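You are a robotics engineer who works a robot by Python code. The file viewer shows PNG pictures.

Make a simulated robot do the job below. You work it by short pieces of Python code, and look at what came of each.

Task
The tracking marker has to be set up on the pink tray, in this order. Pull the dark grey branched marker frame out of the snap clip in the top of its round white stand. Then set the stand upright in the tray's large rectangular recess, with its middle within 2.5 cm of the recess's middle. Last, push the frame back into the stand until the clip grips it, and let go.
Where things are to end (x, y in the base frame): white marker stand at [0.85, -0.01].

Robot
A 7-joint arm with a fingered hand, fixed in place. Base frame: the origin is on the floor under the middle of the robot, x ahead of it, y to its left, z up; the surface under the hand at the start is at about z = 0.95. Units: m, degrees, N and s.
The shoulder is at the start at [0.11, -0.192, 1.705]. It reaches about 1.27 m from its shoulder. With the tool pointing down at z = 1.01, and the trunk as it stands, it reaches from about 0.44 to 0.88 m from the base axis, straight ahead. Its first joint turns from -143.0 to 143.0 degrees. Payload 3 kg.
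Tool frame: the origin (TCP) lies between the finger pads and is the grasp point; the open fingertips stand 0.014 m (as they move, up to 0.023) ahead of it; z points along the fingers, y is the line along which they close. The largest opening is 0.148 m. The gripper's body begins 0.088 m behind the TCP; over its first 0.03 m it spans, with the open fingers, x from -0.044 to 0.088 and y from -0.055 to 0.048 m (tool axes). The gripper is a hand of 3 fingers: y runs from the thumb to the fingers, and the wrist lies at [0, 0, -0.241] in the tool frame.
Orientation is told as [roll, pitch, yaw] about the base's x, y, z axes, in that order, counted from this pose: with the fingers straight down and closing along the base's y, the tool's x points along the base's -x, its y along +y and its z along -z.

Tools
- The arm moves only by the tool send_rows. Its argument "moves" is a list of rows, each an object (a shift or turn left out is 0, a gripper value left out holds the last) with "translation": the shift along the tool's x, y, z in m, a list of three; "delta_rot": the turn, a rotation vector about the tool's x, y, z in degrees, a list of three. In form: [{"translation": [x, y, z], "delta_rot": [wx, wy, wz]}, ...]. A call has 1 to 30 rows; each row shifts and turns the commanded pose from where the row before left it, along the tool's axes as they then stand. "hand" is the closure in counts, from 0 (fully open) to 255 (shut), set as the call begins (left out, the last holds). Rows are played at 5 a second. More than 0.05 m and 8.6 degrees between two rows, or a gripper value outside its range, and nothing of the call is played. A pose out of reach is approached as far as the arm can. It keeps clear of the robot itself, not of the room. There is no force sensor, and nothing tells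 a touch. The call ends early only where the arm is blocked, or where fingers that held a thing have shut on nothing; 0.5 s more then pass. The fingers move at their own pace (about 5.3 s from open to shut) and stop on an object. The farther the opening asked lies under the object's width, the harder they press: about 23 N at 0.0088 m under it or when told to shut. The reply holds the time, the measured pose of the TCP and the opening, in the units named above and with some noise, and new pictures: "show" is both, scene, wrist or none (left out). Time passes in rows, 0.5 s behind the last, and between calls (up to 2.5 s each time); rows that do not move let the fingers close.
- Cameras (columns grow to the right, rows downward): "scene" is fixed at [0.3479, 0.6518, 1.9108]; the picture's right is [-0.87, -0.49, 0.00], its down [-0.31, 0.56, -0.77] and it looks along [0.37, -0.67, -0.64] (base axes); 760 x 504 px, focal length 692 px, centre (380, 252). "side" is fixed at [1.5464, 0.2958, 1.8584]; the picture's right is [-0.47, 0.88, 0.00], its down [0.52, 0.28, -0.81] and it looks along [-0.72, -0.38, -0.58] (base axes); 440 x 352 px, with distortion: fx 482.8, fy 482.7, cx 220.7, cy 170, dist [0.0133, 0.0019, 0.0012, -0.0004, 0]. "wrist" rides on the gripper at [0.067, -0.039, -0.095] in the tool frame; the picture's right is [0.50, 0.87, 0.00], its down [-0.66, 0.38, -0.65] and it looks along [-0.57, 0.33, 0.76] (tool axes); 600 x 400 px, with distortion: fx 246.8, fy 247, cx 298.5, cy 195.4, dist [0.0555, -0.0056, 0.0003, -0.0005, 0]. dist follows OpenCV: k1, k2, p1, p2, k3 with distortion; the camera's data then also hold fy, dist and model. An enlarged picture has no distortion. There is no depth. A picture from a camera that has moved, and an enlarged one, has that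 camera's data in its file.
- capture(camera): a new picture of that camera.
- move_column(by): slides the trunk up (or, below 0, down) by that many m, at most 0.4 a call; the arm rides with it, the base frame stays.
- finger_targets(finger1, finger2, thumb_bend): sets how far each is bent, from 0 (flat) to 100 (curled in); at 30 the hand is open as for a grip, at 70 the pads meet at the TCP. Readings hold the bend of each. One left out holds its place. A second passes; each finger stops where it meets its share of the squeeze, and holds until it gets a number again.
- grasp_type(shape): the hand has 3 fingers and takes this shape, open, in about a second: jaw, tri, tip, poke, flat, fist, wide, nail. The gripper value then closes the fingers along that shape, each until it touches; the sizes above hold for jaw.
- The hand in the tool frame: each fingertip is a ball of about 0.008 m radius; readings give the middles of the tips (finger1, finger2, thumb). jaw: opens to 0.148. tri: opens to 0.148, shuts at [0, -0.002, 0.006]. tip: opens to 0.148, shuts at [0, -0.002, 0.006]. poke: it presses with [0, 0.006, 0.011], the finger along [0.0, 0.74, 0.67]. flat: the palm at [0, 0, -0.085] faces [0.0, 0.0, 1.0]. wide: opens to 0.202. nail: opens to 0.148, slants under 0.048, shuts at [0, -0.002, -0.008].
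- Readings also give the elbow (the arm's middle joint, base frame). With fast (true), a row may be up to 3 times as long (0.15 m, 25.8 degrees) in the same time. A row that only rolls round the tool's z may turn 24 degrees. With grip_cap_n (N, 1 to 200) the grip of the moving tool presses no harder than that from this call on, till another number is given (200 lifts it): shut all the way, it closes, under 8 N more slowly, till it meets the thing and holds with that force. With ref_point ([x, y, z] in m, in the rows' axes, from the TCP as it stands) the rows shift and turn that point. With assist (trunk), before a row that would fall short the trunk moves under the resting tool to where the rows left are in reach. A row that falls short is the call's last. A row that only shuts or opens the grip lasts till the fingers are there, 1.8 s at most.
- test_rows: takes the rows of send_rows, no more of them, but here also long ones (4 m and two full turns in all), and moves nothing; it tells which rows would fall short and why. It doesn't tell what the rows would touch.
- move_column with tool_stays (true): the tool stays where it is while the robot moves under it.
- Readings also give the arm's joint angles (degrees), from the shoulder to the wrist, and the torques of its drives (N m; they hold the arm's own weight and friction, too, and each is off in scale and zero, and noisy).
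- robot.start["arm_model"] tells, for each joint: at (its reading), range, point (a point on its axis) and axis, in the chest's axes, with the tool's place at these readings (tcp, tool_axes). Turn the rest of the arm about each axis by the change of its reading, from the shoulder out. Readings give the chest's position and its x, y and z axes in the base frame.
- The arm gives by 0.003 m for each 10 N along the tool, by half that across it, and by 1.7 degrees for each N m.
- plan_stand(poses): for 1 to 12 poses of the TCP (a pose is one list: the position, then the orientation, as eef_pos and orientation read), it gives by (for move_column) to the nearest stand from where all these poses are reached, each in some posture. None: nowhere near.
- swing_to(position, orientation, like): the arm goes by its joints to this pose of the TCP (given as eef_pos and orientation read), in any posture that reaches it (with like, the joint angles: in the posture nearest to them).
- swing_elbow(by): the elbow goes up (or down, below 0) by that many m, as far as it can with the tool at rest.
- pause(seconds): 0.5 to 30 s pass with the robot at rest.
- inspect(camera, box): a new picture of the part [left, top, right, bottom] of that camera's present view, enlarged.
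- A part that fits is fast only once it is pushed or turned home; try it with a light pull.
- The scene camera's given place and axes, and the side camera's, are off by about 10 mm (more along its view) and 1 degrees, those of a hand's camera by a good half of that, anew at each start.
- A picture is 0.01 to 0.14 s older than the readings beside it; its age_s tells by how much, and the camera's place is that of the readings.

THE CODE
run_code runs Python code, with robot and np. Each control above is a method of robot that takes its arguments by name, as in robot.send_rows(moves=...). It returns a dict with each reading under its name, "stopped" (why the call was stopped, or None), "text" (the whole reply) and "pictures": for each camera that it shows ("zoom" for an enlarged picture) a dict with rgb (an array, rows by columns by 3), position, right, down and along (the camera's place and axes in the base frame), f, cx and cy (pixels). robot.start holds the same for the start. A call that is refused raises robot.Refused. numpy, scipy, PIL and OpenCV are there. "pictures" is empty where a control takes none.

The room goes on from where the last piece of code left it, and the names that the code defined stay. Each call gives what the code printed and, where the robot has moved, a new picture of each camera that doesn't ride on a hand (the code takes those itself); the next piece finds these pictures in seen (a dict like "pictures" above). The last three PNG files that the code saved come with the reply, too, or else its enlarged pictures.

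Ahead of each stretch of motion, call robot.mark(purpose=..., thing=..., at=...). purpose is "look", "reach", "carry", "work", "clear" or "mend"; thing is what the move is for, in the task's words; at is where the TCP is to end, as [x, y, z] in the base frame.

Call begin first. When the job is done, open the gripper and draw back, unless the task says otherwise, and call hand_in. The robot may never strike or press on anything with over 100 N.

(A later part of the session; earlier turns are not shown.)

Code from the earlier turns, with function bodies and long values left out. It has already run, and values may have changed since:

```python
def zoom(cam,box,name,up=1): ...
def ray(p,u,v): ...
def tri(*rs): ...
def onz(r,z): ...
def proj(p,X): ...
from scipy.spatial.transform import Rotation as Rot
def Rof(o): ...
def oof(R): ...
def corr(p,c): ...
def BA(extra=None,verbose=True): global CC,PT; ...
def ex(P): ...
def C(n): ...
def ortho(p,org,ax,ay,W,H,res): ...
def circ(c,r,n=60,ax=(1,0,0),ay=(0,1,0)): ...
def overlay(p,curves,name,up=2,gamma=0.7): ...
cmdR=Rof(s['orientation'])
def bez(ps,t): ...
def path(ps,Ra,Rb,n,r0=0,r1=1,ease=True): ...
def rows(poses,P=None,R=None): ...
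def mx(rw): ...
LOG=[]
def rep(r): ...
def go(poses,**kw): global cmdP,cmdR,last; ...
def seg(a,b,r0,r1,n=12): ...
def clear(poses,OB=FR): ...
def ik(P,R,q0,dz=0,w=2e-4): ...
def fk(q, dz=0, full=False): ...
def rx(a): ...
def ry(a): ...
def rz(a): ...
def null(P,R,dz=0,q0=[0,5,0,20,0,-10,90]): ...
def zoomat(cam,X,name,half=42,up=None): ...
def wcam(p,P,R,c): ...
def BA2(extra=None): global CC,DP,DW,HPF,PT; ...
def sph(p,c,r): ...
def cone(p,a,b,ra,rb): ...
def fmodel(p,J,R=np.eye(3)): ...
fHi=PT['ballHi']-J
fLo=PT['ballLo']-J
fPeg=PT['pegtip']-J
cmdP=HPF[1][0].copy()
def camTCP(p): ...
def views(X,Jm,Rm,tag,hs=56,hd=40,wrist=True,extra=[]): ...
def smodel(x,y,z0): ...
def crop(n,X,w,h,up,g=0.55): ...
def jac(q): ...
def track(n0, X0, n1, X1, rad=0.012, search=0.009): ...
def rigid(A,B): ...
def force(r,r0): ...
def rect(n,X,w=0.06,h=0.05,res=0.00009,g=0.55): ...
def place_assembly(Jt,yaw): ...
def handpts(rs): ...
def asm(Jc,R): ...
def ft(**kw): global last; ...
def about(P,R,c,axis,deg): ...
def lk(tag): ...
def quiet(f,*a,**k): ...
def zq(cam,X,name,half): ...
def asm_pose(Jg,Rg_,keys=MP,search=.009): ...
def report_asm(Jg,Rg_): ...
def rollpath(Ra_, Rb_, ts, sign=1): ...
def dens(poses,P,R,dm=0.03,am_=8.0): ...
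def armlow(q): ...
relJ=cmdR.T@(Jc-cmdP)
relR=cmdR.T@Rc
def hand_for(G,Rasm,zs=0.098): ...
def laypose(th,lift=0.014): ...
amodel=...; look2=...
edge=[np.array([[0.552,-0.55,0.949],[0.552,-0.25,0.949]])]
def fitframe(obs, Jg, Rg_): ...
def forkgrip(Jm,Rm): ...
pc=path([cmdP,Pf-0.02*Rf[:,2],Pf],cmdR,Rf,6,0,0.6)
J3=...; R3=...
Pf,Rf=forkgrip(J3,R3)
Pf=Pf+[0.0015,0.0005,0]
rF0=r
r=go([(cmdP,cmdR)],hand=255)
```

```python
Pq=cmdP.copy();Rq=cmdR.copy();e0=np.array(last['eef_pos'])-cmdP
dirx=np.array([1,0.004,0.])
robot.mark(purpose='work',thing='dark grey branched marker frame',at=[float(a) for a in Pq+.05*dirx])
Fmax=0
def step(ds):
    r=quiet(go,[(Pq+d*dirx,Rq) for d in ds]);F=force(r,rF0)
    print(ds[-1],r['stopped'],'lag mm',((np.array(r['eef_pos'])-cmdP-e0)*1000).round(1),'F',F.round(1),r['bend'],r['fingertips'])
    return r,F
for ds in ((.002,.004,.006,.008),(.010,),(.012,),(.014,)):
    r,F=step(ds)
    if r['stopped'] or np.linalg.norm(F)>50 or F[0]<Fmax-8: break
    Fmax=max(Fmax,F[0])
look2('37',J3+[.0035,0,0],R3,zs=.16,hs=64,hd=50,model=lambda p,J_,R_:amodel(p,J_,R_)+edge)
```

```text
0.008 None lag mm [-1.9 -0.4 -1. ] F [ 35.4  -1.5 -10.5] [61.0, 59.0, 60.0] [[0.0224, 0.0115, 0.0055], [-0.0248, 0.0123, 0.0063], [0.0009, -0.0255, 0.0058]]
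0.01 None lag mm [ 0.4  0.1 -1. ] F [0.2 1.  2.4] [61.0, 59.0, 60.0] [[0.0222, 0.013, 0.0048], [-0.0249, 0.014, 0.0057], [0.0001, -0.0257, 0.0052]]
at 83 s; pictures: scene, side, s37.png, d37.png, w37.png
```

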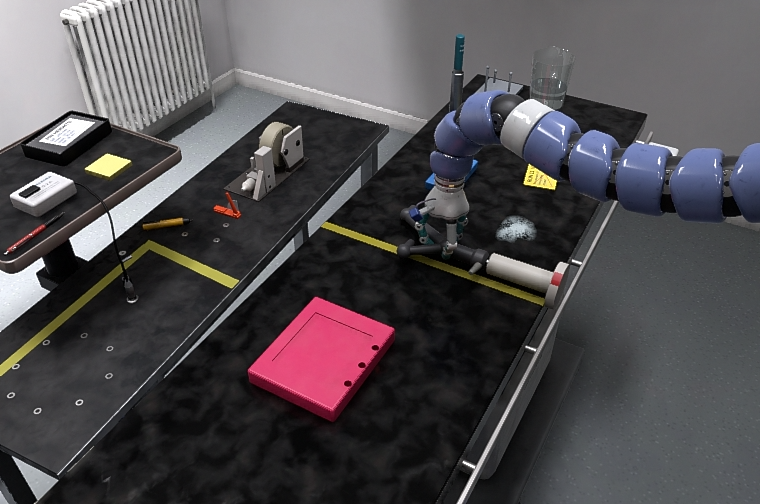

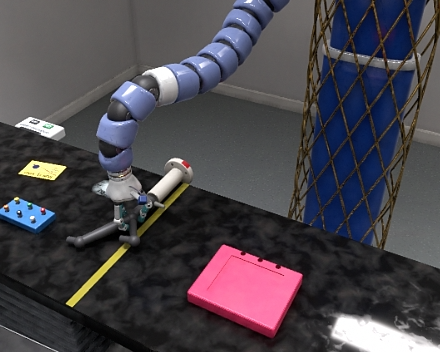

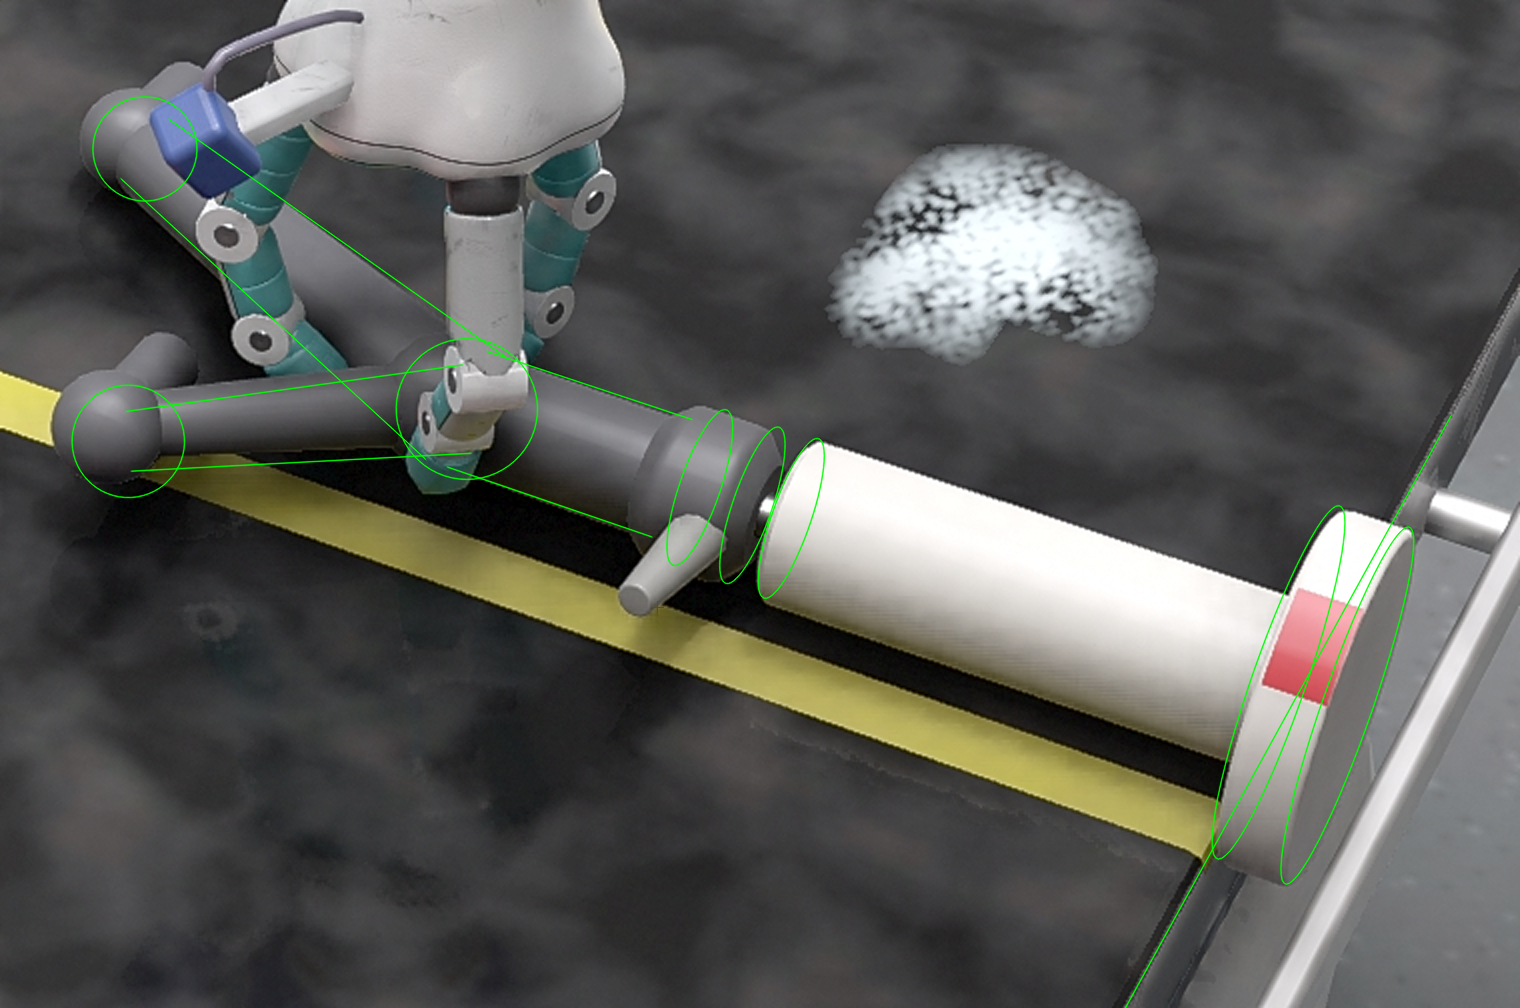

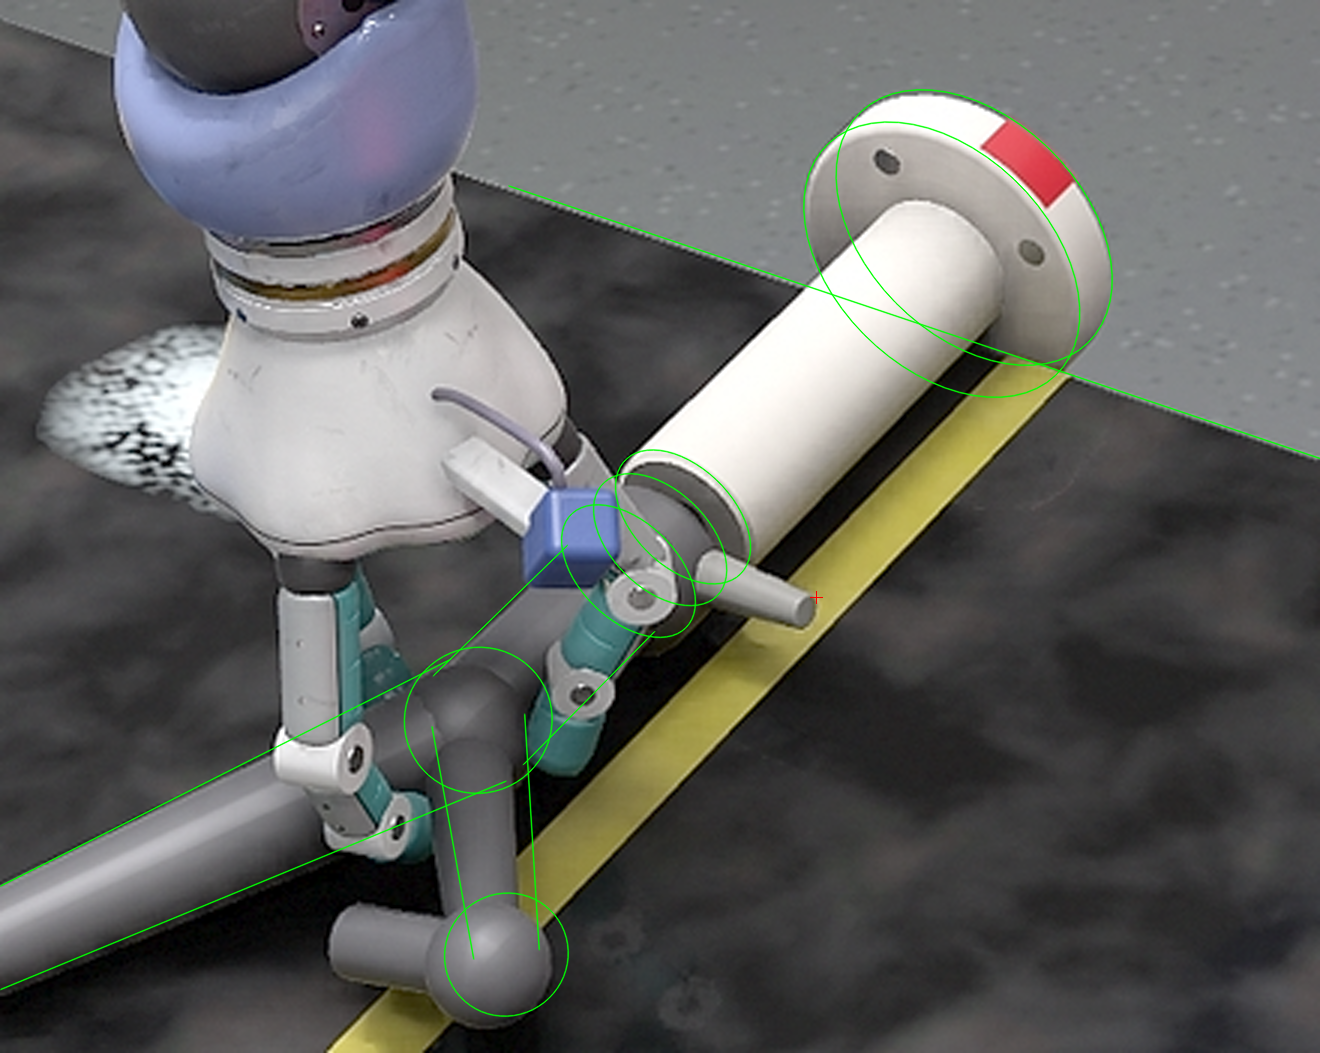

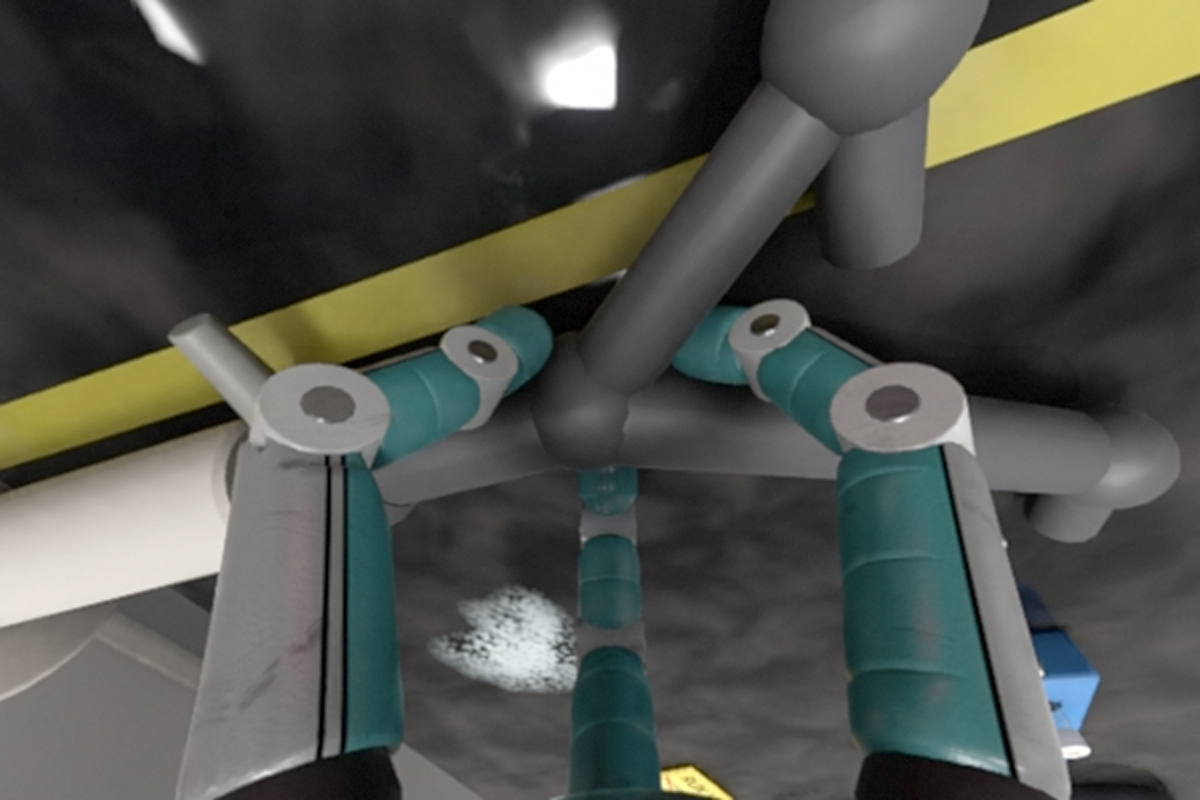

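```python
import inspect as _i
print(cmdP, oof(cmdR), Pq, dirx)
print(last['text'])
```

```text
[ 0.7937 -0.3881  0.9774] [  -3.4155    2.5933 -139.8926] [ 0.7837 -0.3881  0.9774] [1.    0.004 0.   ]
clock: 82.5
eef_pos: [0.7917, -0.3879, 0.9769]
orientation: [-3.5, 2.3, -139.6]
finger_gap: 0.0387
shape: jaw
bend: [61.0, 59.0, 60.0]
fingertips: [[0.0222, 0.013, 0.0048], [-0.0249, 0.014, 0.0057], [0.0001, -0.0257, 0.0052]]
joint angles: [55.4, 15.7, -26.1, 9.6, -29.1, -33.0, 33.2]
joint torques: [-0.47, 17.25, -10.86, 2.82, 0.17, -0.14, 0.12]
elbow: [0.5432, -0.3332, 1.3023]
joints allow a turn about the tool's z of: [140.0, -210.0]
trunk travel left (down, up): [-0.823, 0.067]
chest position: [0.0028, -0.0027, 1.6195]
chest axes: [[1.0, 0.0003, -0.0019], [-0.0003, 1.0, 0.002], [0.0019, -0.002, 1.0]]
at 83 s; pictures: none, as the robot has not moved
```

```python
robot.mark(purpose='work',thing='marker frame',at=[float(a) for a in Pq+0.05*dirx])
r,F=step([0.014,0.021,0.030,0.040,0.047,0.05])
J4=J3+0.04*dirx
look2('p1',J4,R3,zs=.15,hs=60,hd=44,model=fmodel)
```

```text
0.05 None lag mm [ 0.9 -0.4 -1.7] F [ 3.5 -2.8  2. ] [61.0, 59.0, 60.0] [[0.0222, 0.013, 0.0048], [-0.0249, 0.014, 0.0057], [0.0001, -0.0259, 0.0063]]
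at 84 s; pictures: scene, side, sp1.png, dp1.png, wp1.png
```

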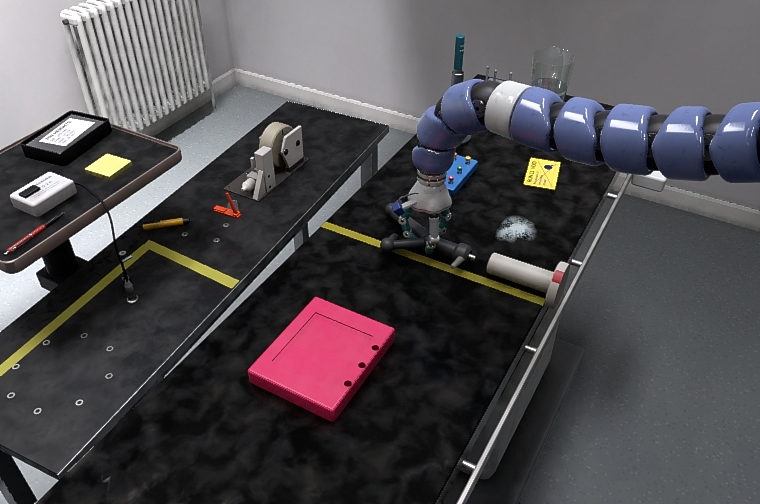

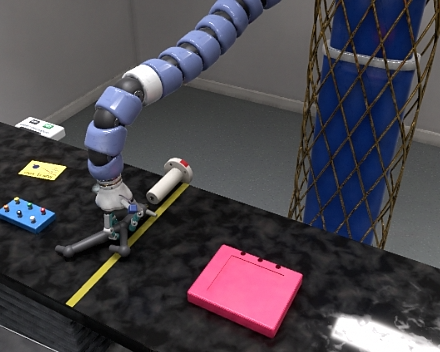

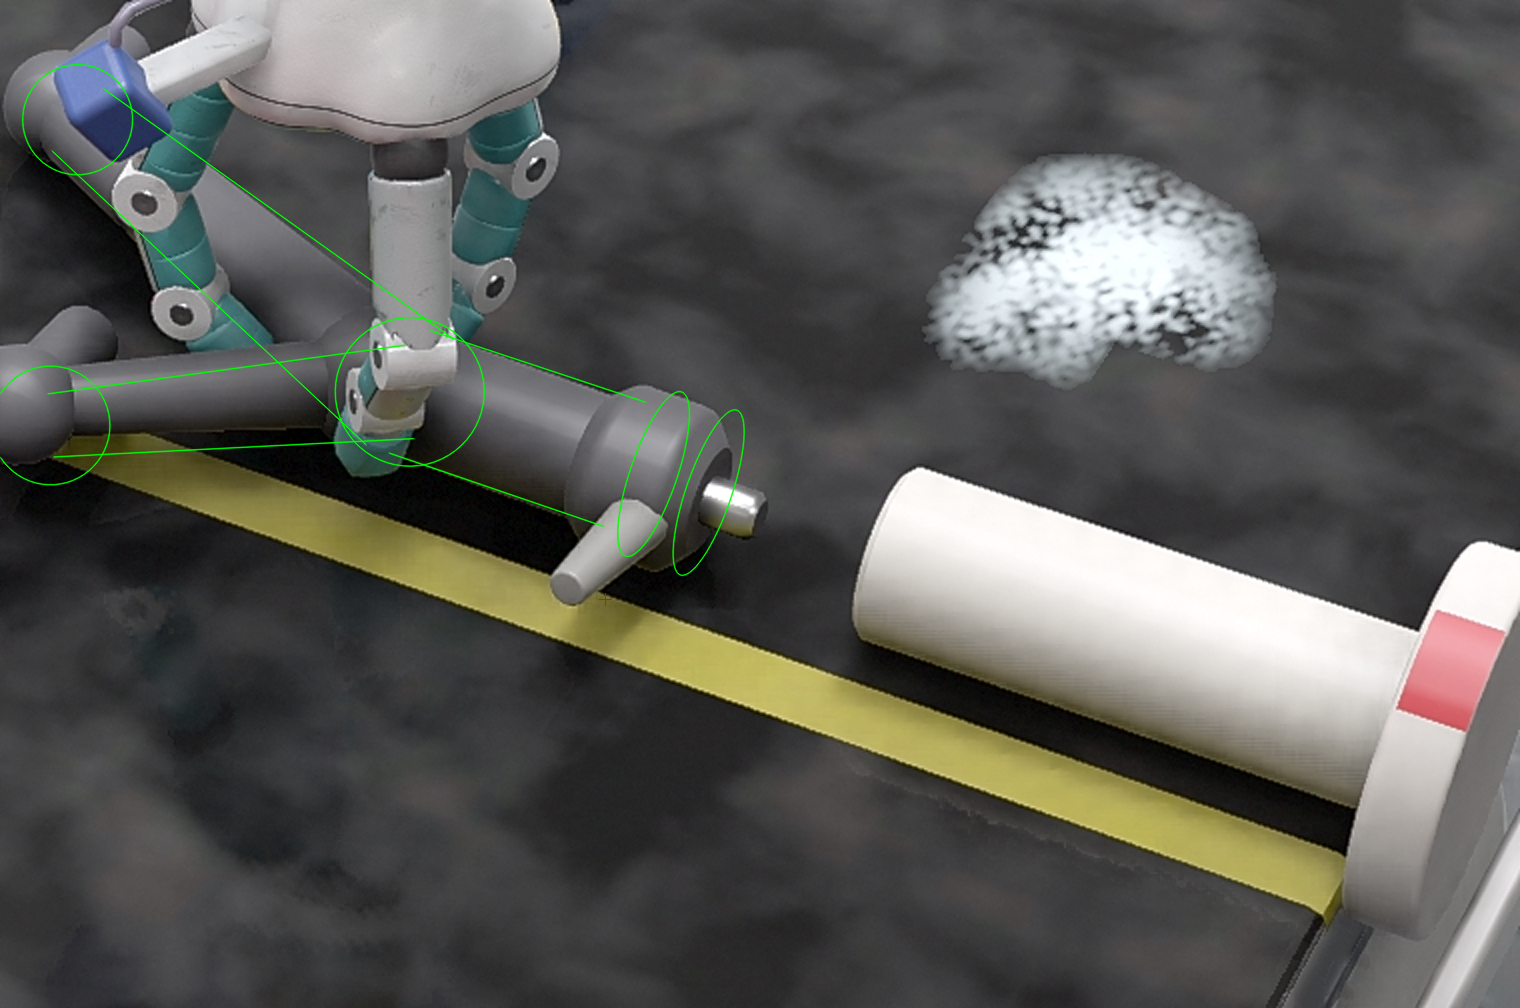

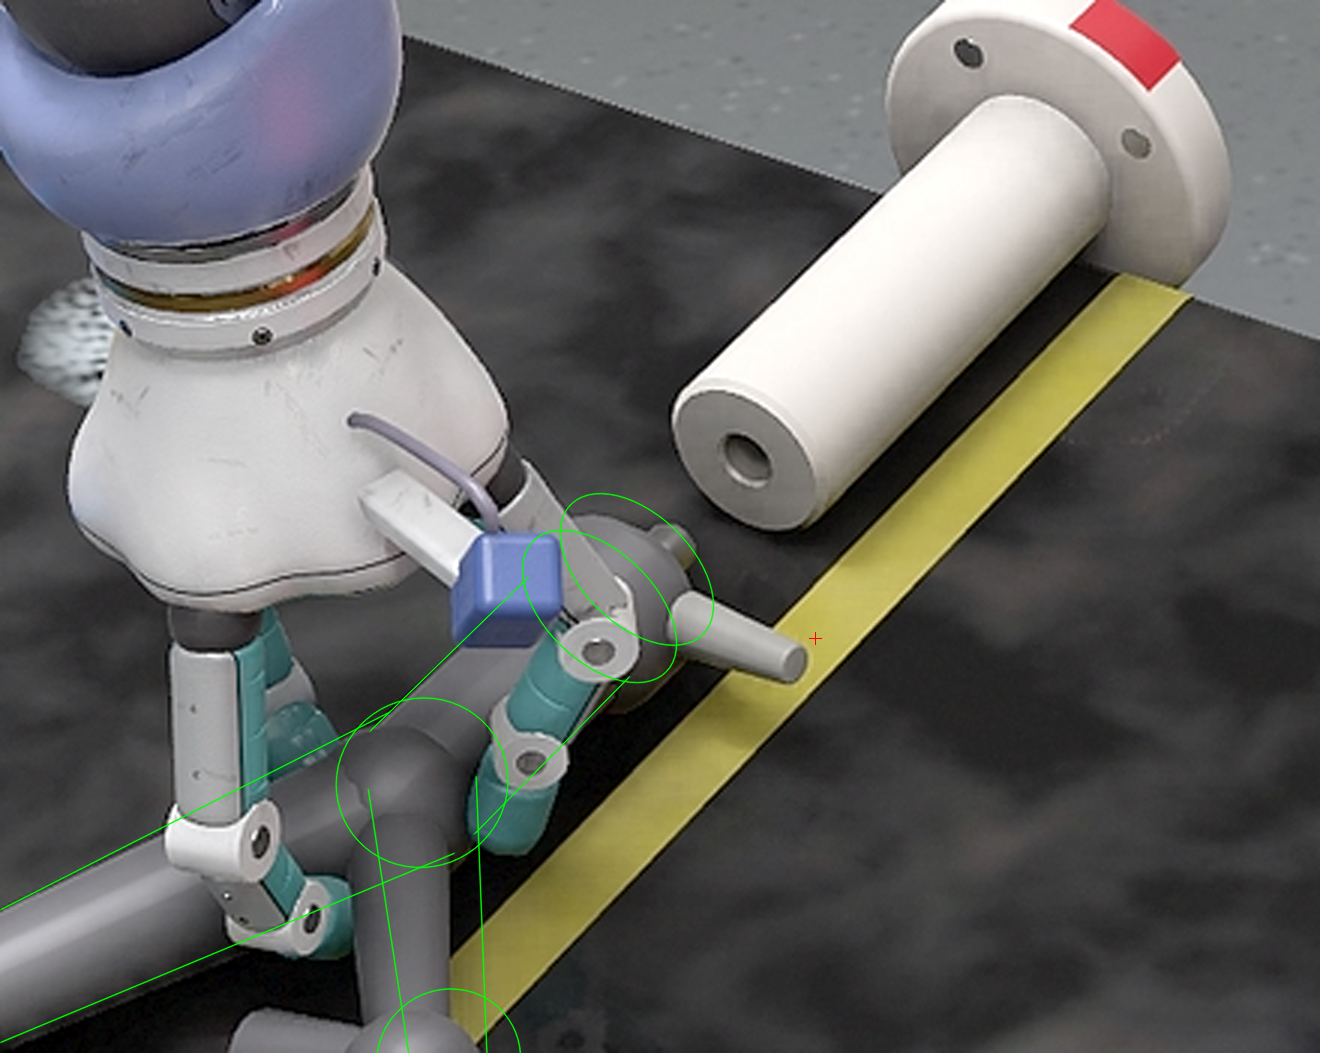

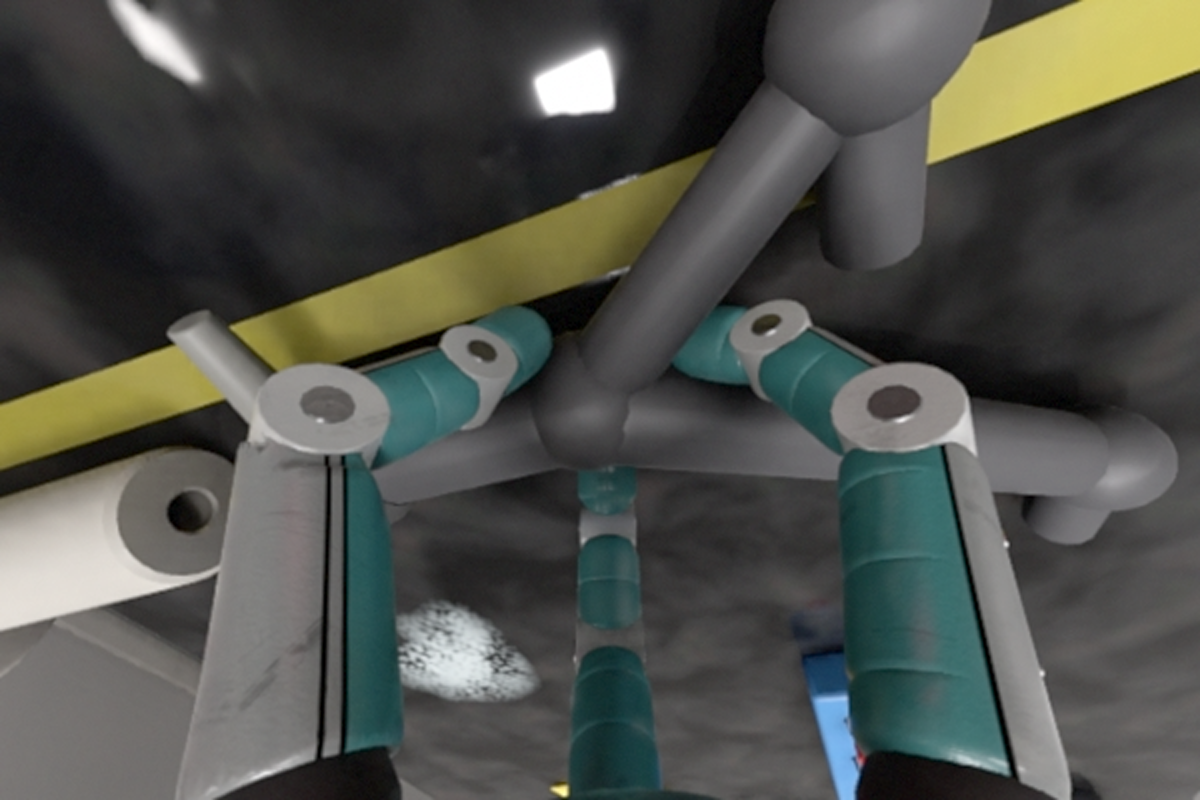

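```python
print(J3,R3.round(3),cmdP)
zq('scene',np.array([0.715,-0.389,0.974]),'sp2',42);zq('side',np.array([0.70,-0.389,0.974]),'dp2',29)
overlay(C('sp2'),[],'sp2.png',2);overlay(C('dp2'),[],'dp2.png',3)
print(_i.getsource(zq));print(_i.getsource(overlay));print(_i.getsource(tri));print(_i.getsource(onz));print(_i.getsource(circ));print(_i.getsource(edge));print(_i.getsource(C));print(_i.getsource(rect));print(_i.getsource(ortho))
```

```text
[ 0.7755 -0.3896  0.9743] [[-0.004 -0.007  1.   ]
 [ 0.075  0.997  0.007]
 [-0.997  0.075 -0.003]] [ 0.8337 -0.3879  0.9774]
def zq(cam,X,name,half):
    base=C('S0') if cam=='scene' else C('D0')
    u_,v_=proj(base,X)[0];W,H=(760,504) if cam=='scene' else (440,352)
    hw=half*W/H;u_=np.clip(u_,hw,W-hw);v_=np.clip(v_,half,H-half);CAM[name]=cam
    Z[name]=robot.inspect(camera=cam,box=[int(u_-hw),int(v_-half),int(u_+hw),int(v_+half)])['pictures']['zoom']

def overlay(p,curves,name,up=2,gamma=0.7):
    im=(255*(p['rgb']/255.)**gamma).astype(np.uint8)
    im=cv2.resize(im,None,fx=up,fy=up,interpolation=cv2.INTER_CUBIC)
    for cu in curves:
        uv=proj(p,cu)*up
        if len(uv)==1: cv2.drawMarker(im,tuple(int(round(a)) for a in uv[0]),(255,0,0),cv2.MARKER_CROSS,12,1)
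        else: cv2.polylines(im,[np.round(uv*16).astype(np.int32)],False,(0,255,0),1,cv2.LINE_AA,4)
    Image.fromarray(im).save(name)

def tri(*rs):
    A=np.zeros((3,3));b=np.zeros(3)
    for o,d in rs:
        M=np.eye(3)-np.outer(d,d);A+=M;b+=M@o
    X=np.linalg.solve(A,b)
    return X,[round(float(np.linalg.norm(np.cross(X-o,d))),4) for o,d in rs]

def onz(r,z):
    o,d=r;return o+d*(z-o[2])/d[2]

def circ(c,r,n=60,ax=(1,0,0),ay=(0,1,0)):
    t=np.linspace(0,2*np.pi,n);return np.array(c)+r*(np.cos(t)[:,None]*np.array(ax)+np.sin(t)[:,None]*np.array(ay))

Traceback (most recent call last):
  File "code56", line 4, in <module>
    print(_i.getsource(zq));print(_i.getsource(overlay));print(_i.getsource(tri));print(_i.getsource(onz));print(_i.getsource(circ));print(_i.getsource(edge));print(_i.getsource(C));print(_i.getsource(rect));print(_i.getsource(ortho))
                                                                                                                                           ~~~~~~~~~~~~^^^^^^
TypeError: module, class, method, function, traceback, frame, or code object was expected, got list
at 84 s; pictures: sp2.png, dp2.png
```

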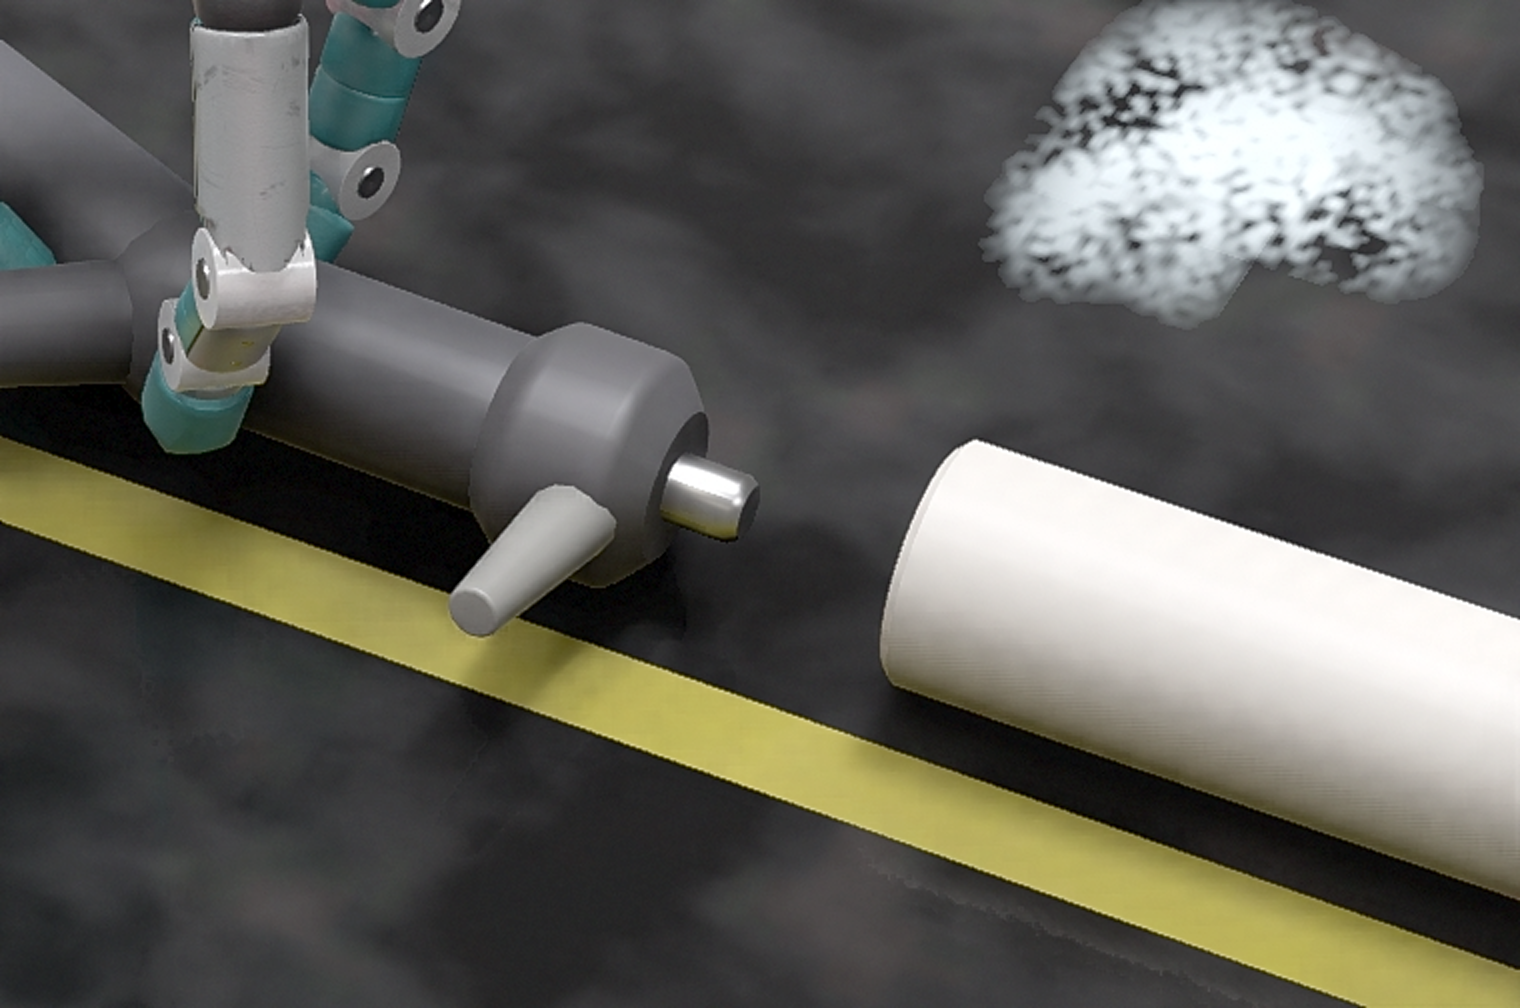

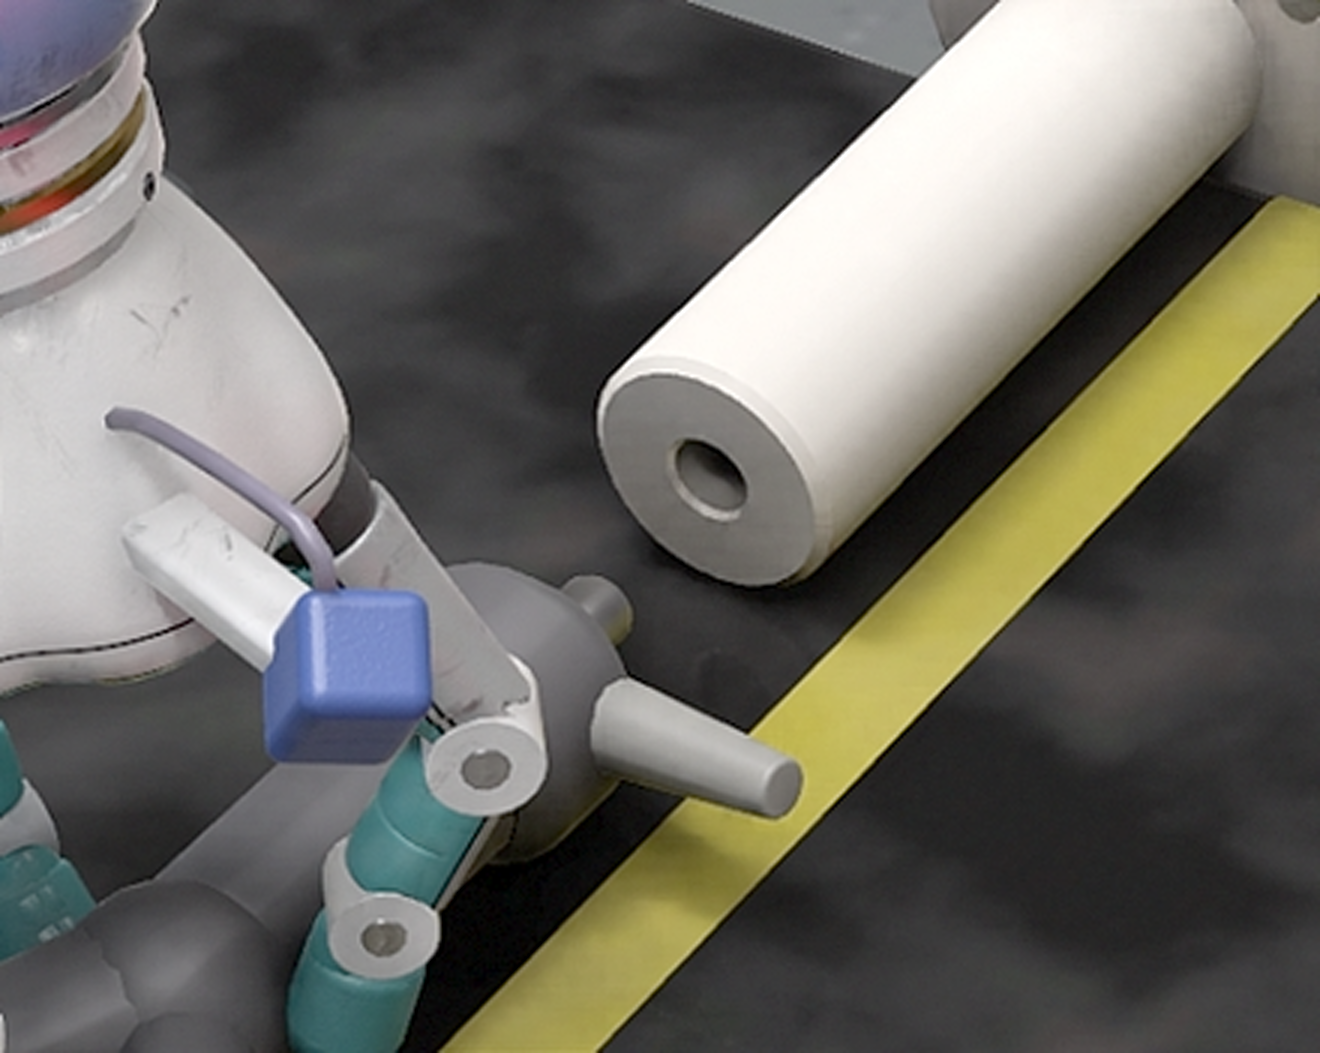

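```python
S=C('sp2');D=C('dp2')
peg,e=tri(ray(S,472/2,611/2),ray(D,783/3,788/3));print('peg',peg,e)
def ony(r,y):
    o,d=r;return o+d*(y-o[1])/d[1]
def onx(r,x):
    o,d=r;return o+d*(x-o[0])/d[0]
for z in (0.973,0.9745):
    print(z,'tip',onz(ray(S,750/2,507/2),z),'base',onz(ray(S,683/2,488/2),z),'sock',onz(ray(D,707/3,479/3),z))
J4=J3+0.05*dirx
def pinmodel(p,J,R):
    T=lambda v:J+R@np.array(v)
    return [circ(T([0,0,z]),r_,60,R[:,0],R[:,1]) for z,r_ in ((-.068,.0222),(-.086,.0222),(-.093,.013),(-.093,.006),(-.1055,.006),(-.107,.0045))]+[[T(fPeg)]]
def stmodel(B,R):
    return [circ(B+R@[0,0,z],r_,60,R[:,0],R[:,1]) for z,r_ in ((0.002,0.0478),(0.020,0.0475),(0.154,0.0207),(0.154,0.0078),(0.1525,0.0063))]
B0=np.array([0.532,-0.390,0.9735])
overlay(S,pinmodel(S,J4,R3)+stmodel(B0,ry(90)),'sp2.png',2);overlay(D,pinmodel(D,J4,R3)+stmodel(B0,ry(90)),'dp2.png',3)
print(J4+R3@fPeg)
```

```text
peg [ 0.7463 -0.3351  0.9786] [0.0001, 0.0001]
0.973 tip [ 0.7181 -0.3904  0.973 ] base [ 0.7304 -0.3894  0.973 ] sock [ 0.6852 -0.3921  0.973 ]
0.9745 tip [ 0.7175 -0.3888  0.9745] base [ 0.7298 -0.3877  0.9745] sock [ 0.6867 -0.3909  0.9745]
[ 0.7464 -0.336   0.9784]
at 84 s; pictures: sp2.png, dp2.png
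```

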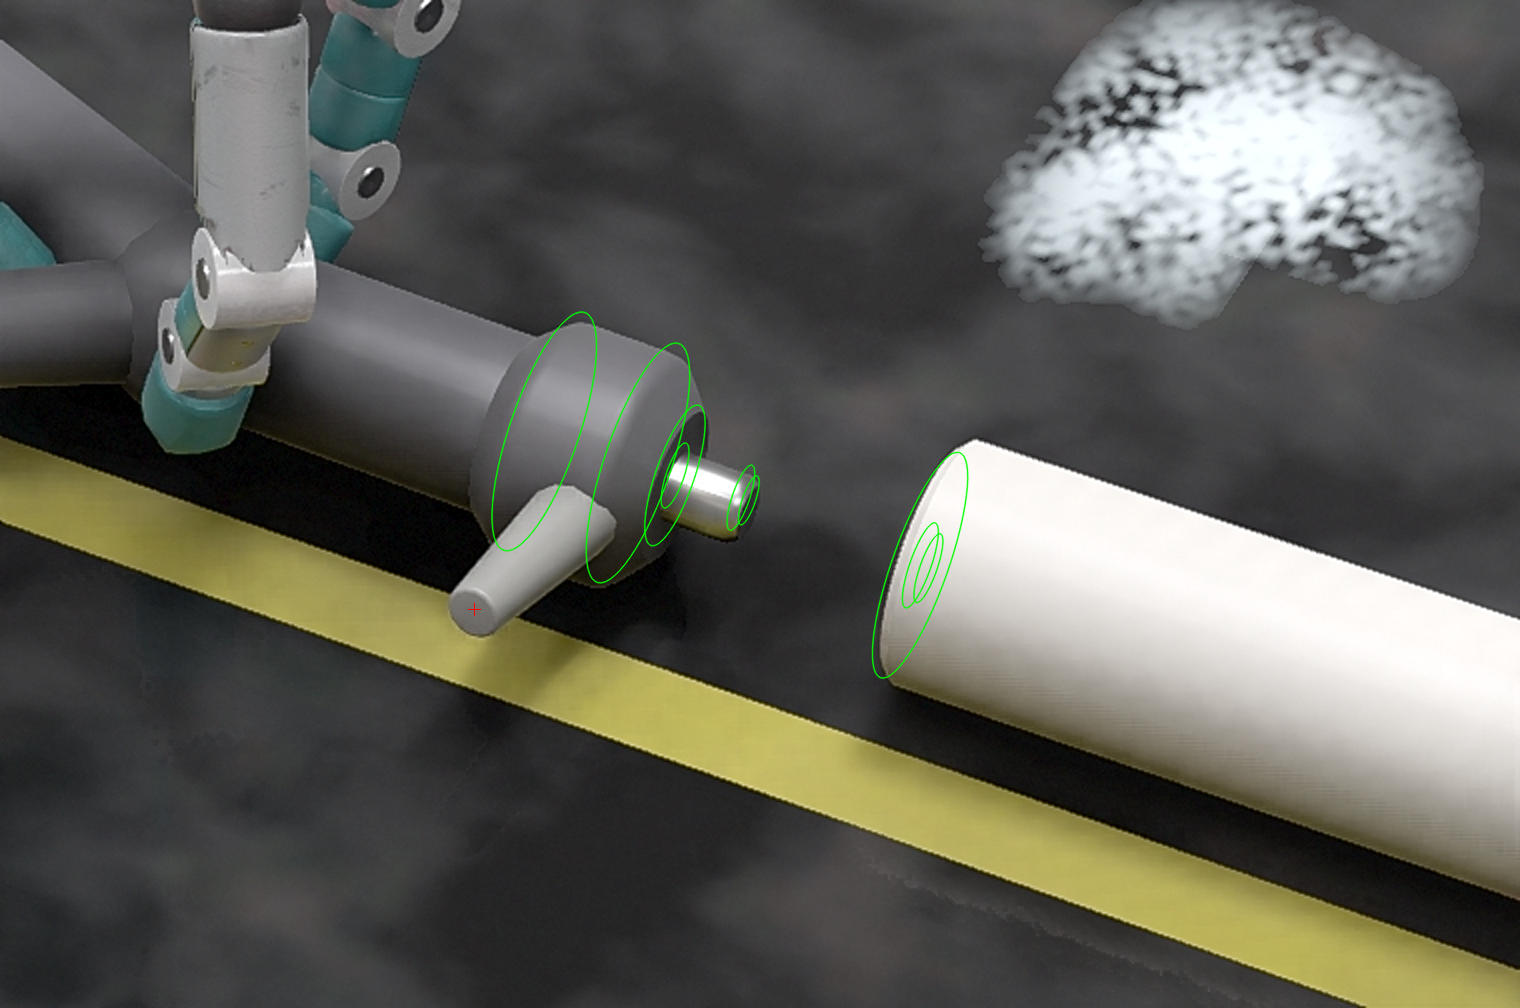

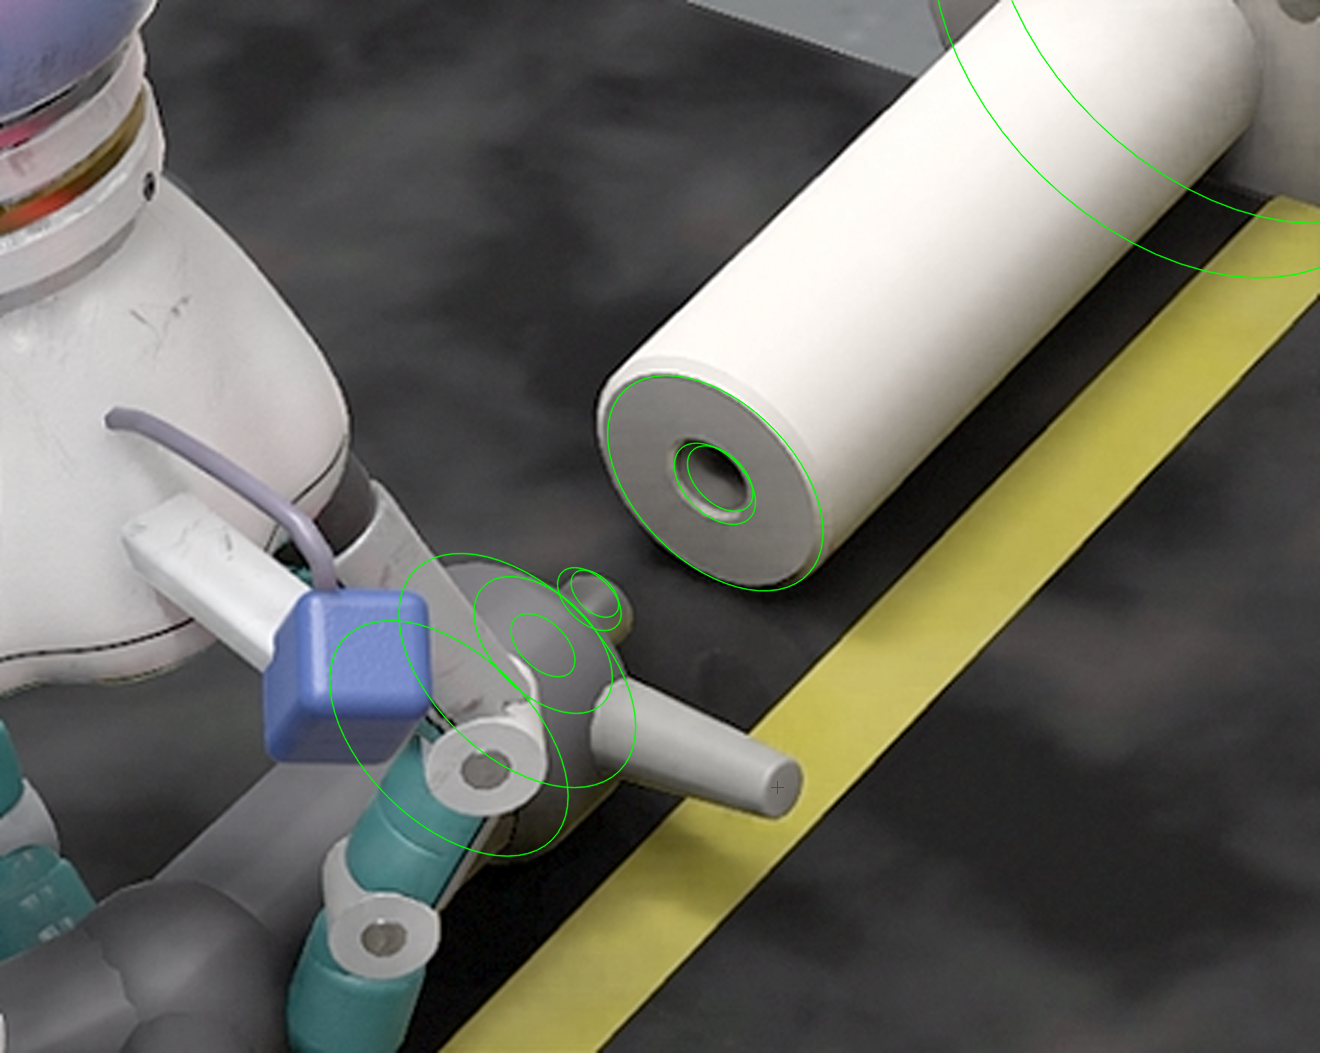

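```python
for i,r in enumerate(LOG):
    if r['clock']>45: print(i,r['clock'],r['eef_pos'],r['orientation'],r['bend'],np.round(np.array(r['fingertips'])*1000).astype(int).tolist(),r['joint angles'],r['joint torques'])
print(robot.start['arm_model'])
print(relJ,relR.round(3))
```

```text
23 48.6 [0.8109, -0.2714, 1.0515] [25.9, 89.8, -171.7] [38.0, 39.0, 38.0] [[58, 34, 6], [-57, 33, 6], [0, -66, 6]] [3.1, 0.4, -3.8, 21.6, 73.3, 5.1, 9.3] [0.53, 12.41, -0.64, 5.82, -0.36, 0.47, -0.05]
24 54.6 [0.8113, -0.2714, 1.0514] [-61.7, 89.6, 100.8] [66.0, 75.0, 48.0] [[17, 8, 1], [8, 4, 4], [0, -47, 5]] [3.1, 0.4, -3.8, 21.6, 73.5, 5.1, 9.5] [0.18, 13.35, 0.23, 7.04, -0.89, 1.81, -0.38]
25 56.0 [0.811, -0.2716, 1.0515] [19.7, 89.8, -177.9] [47.0, 62.0, 46.0] [[44, 26, 5], [-18, 12, 5], [0, -53, 6]] [3.3, 0.4, -3.9, 21.6, 73.4, 5.0, 9.0] [0.35, 10.86, -1.57, 5.11, -0.47, 0.11, 0.0]
26 57.0 [0.811, -0.2715, 1.0514] [18.8, 89.8, -178.8] [47.0, 47.0, 46.0] [[44, 26, 5], [-44, 25, 6], [-1, -52, 6]] [3.3, 0.4, -3.9, 21.6, 73.4, 5.0, 9.0] [0.07, 11.35, -0.56, 5.1, -0.55, 0.25, 0.18]
27 58.4 [0.8094, -0.2539, 1.0479] [-138.0, 89.7, 29.6] [47.0, 47.0, 46.0] [[44, 26, 5], [-44, 25, 6], [-1, -52, 6]] [1.0, 0.1, -1.6, 21.8, 73.9, 4.0, 13.3] [-1.6, 11.5, -2.19, 5.08, -0.33, -0.55, 0.11]
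28 59.8 [0.8096, -0.254, 1.0477] [-132.0, 89.9, 35.7] [46.0, 46.0, 63.0] [[44, 29, 6], [-44, 30, 6], [0, -22, 8]] [1.0, 0.1, -1.5, 21.8, 73.9, 4.0, 13.4] [0.99, 12.44, -0.07, 7.05, -0.47, 0.79, 0.1]
29 61.2 [0.8093, -0.2537, 1.0478] [-136.8, 89.9, 30.7] [45.0, 45.0, 64.0] [[45, 32, 6], [-45, 32, 7], [-1, -22, 8]] [1.1, 0.1, -1.7, 21.8, 73.8, 3.9, 13.1] [0.49, 12.49, 0.58, 5.0, -0.31, 0.51, 0.11]
30 64.9 [0.7208, -0.3351, 1.0609] [0.4, 34.7, 175.5] [46.0, 45.0, 64.0] [[43, 32, 7], [-45, 30, 8], [-1, -22, 8]] [23.2, 2.4, -27.2, 31.9, -38.0, -31.1, 44.7] [-0.28, 21.11, -5.39, 6.51, 1.58, 3.66, 0.03]
31 67.3 [0.6237, -0.3856, 1.0072] [0.3, 0.1, -179.9] [45.0, 45.0, 64.0] [[44, 31, 7], [-45, 30, 8], [-1, -22, 8]] [38.8, 5.6, -31.0, 25.9, -66.7, -37.4, 37.9] [-0.07, 21.42, -8.09, 4.91, 0.03, 1.38, 0.07]
32 69.0 [0.628, -0.3841, 0.9735] [0.3, 0.0, -179.9] [46.0, 45.0, 64.0] [[44, 31, 7], [-45, 30, 8], [-1, -22, 8]] [41.9, 4.9, -30.5, 24.6, -63.5, -36.1, 40.3] [0.5, 12.15, -6.78, 2.29, -0.12, 0.21, 0.0]
33 70.3 [0.6264, -0.3856, 0.9724] [0.4, 0.0, -179.9] [41.0, 42.0, 48.0] [[53, 31, 6], [-52, 30, 6], [1, -50, 6]] [42.0, 4.9, -30.5, 24.5, -63.3, -36.0, 40.4] [-1.33, 12.93, -9.51, 1.16, 0.17, -0.34, -0.01]
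34 73.6 [0.7811, -0.3833, 1.0231] [2.5, -2.5, -140.8] [41.0, 41.0, 48.0] [[54, 31, 6], [-53, 31, 6], [0, -49, 6]] [52.0, 13.0, -30.0, 13.6, -48.2, -35.2, 29.4] [-0.53, 16.46, -10.82, 1.09, -0.16, 0.17, -0.03]
35 74.5 [0.7806, -0.3825, 1.0228] [2.5, -2.4, -140.8] [50.0, 50.0, 50.0] [[38, 22, 6], [-39, 23, 7], [0, -45, 6]] [52.0, 13.0, -30.0, 13.6, -48.3, -35.2, 29.3] [-0.48, 15.18, -11.57, 3.43, -0.22, -0.03, -0.03]
36 76.1 [0.7797, -0.3854, 0.9764] [4.9, -4.4, -140.9] [50.0, 50.0, 50.0] [[38, 22, 6], [-39, 22, 6], [0, -45, 6]] [50.4, 12.8, -27.9, 12.5, -47.8, -33.0, 32.0] [0.12, 15.85, -10.95, 3.45, -0.38, -0.29, 0.0]
37 76.9 [0.7797, -0.3854, 0.9764] [4.8, -4.3, -141.0] [54.0, 54.0, 56.0] [[32, 20, 6], [-33, 18, 5], [0, -33, 6]] [50.4, 12.7, -27.9, 12.5, -47.9, -33.0, 32.0] [0.18, 15.91, -10.16, 3.32, -0.34, 0.02, 0.09]
38 78.7 [0.7813, -0.3878, 0.9784] [-3.4, 2.4, -139.8] [51.0, 51.0, 51.0] [[38, 22, 6], [-38, 22, 7], [0, -42, 6]] [56.1, 14.5, -27.1, 10.9, -32.9, -33.6, 30.8] [1.03, 16.06, -9.95, 2.36, 0.11, 0.02, -0.05]
39 80.4 [0.7813, -0.388, 0.9779] [-3.4, 2.4, -139.8] [60.0, 59.0, 60.0] [[23, 12, 6], [-23, 16, 6], [0, -26, 5]] [56.1, 14.5, -27.0, 10.8, -32.8, -33.6, 30.9] [0.02, 17.48, -11.53, 4.54, 0.06, -0.34, -0.02]
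40 81.7 [0.7874, -0.3884, 0.9769] [-3.8, 2.0, -139.6] [61.0, 59.0, 60.0] [[22, 12, 6], [-25, 12, 6], [1, -26, 6]] [55.6, 15.5, -26.2, 9.8, -29.8, -33.1, 32.9] [-4.09, 21.02, -17.78, 9.48, 1.6, 10.01, 0.15]
41 82.5 [0.7917, -0.3879, 0.9769] [-3.5, 2.3, -139.6] [61.0, 59.0, 60.0] [[22, 13, 5], [-25, 14, 6], [0, -26, 5]] [55.4, 15.7, -26.1, 9.6, -29.1, -33.0, 33.2] [-0.47, 17.25, -10.86, 2.82, 0.17, -0.14, 0.12]
42 84.1 [0.8322, -0.3882, 0.9762] [-3.5, 2.4, -139.9] [61.0, 59.0, 60.0] [[22, 13, 5], [-25, 14, 6], [0, -26, 6]] [47.9, 20.5, -20.4, 5.1, -14.3, -29.7, 39.5] [-0.13, 20.15, -6.45, 5.76, 0.24, -0.08, 0.04]
{'at': [-20.54, 35.2, -0.01, 0.89, -0.05, -36.37, -69.44], 'range': [[-141.0, 141.0], [-24.0, 37.0], [-36.0, 36.0], [-17.0, 37.0], [-164.0, 164.0], [-39.0, 39.0], [-172.0, 172.0]], 'point': [[0.1059, -0.1913, 0.0854], [0.2194, -0.149, -0.091], [0.3628, -0.0952, -0.0479], [0.6476, 0.0117, 0.0453], [0.7179, 0.0381, 0.0716], [0.8934, 0.1037, 0.0066], [0.8936, 0.1036, -0.0534]], 'axis': [[0.0024, -0.0004, -1.0], [1.0527, -2.8092, 0.0037], [0.508, 0.1878, -1.9253], [1.4044, -3.7454, 0.0051], [0.8837, 0.3318, 0.3301], [1.0524, -2.8093, 0.0065], [0.0033, -0.0011, -1.0]], 'slides': [False, False, False, False, False, False, False], 'tcp': [0.8941, 0.1034, -0.234], 'tool_axes': [[-1.0, 0.0005, -0.0033], [0.0005, 1.0, -0.0011], [0.0033, -0.0011, -1.0]]}
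[0.1488 0.0049 0.0001] [[ 0.001  0.     1.   ]
 [-0.007 -1.     0.   ]
 [ 1.    -0.007 -0.001]]
at 84 s; pictures: none, as the robot has not moved
```

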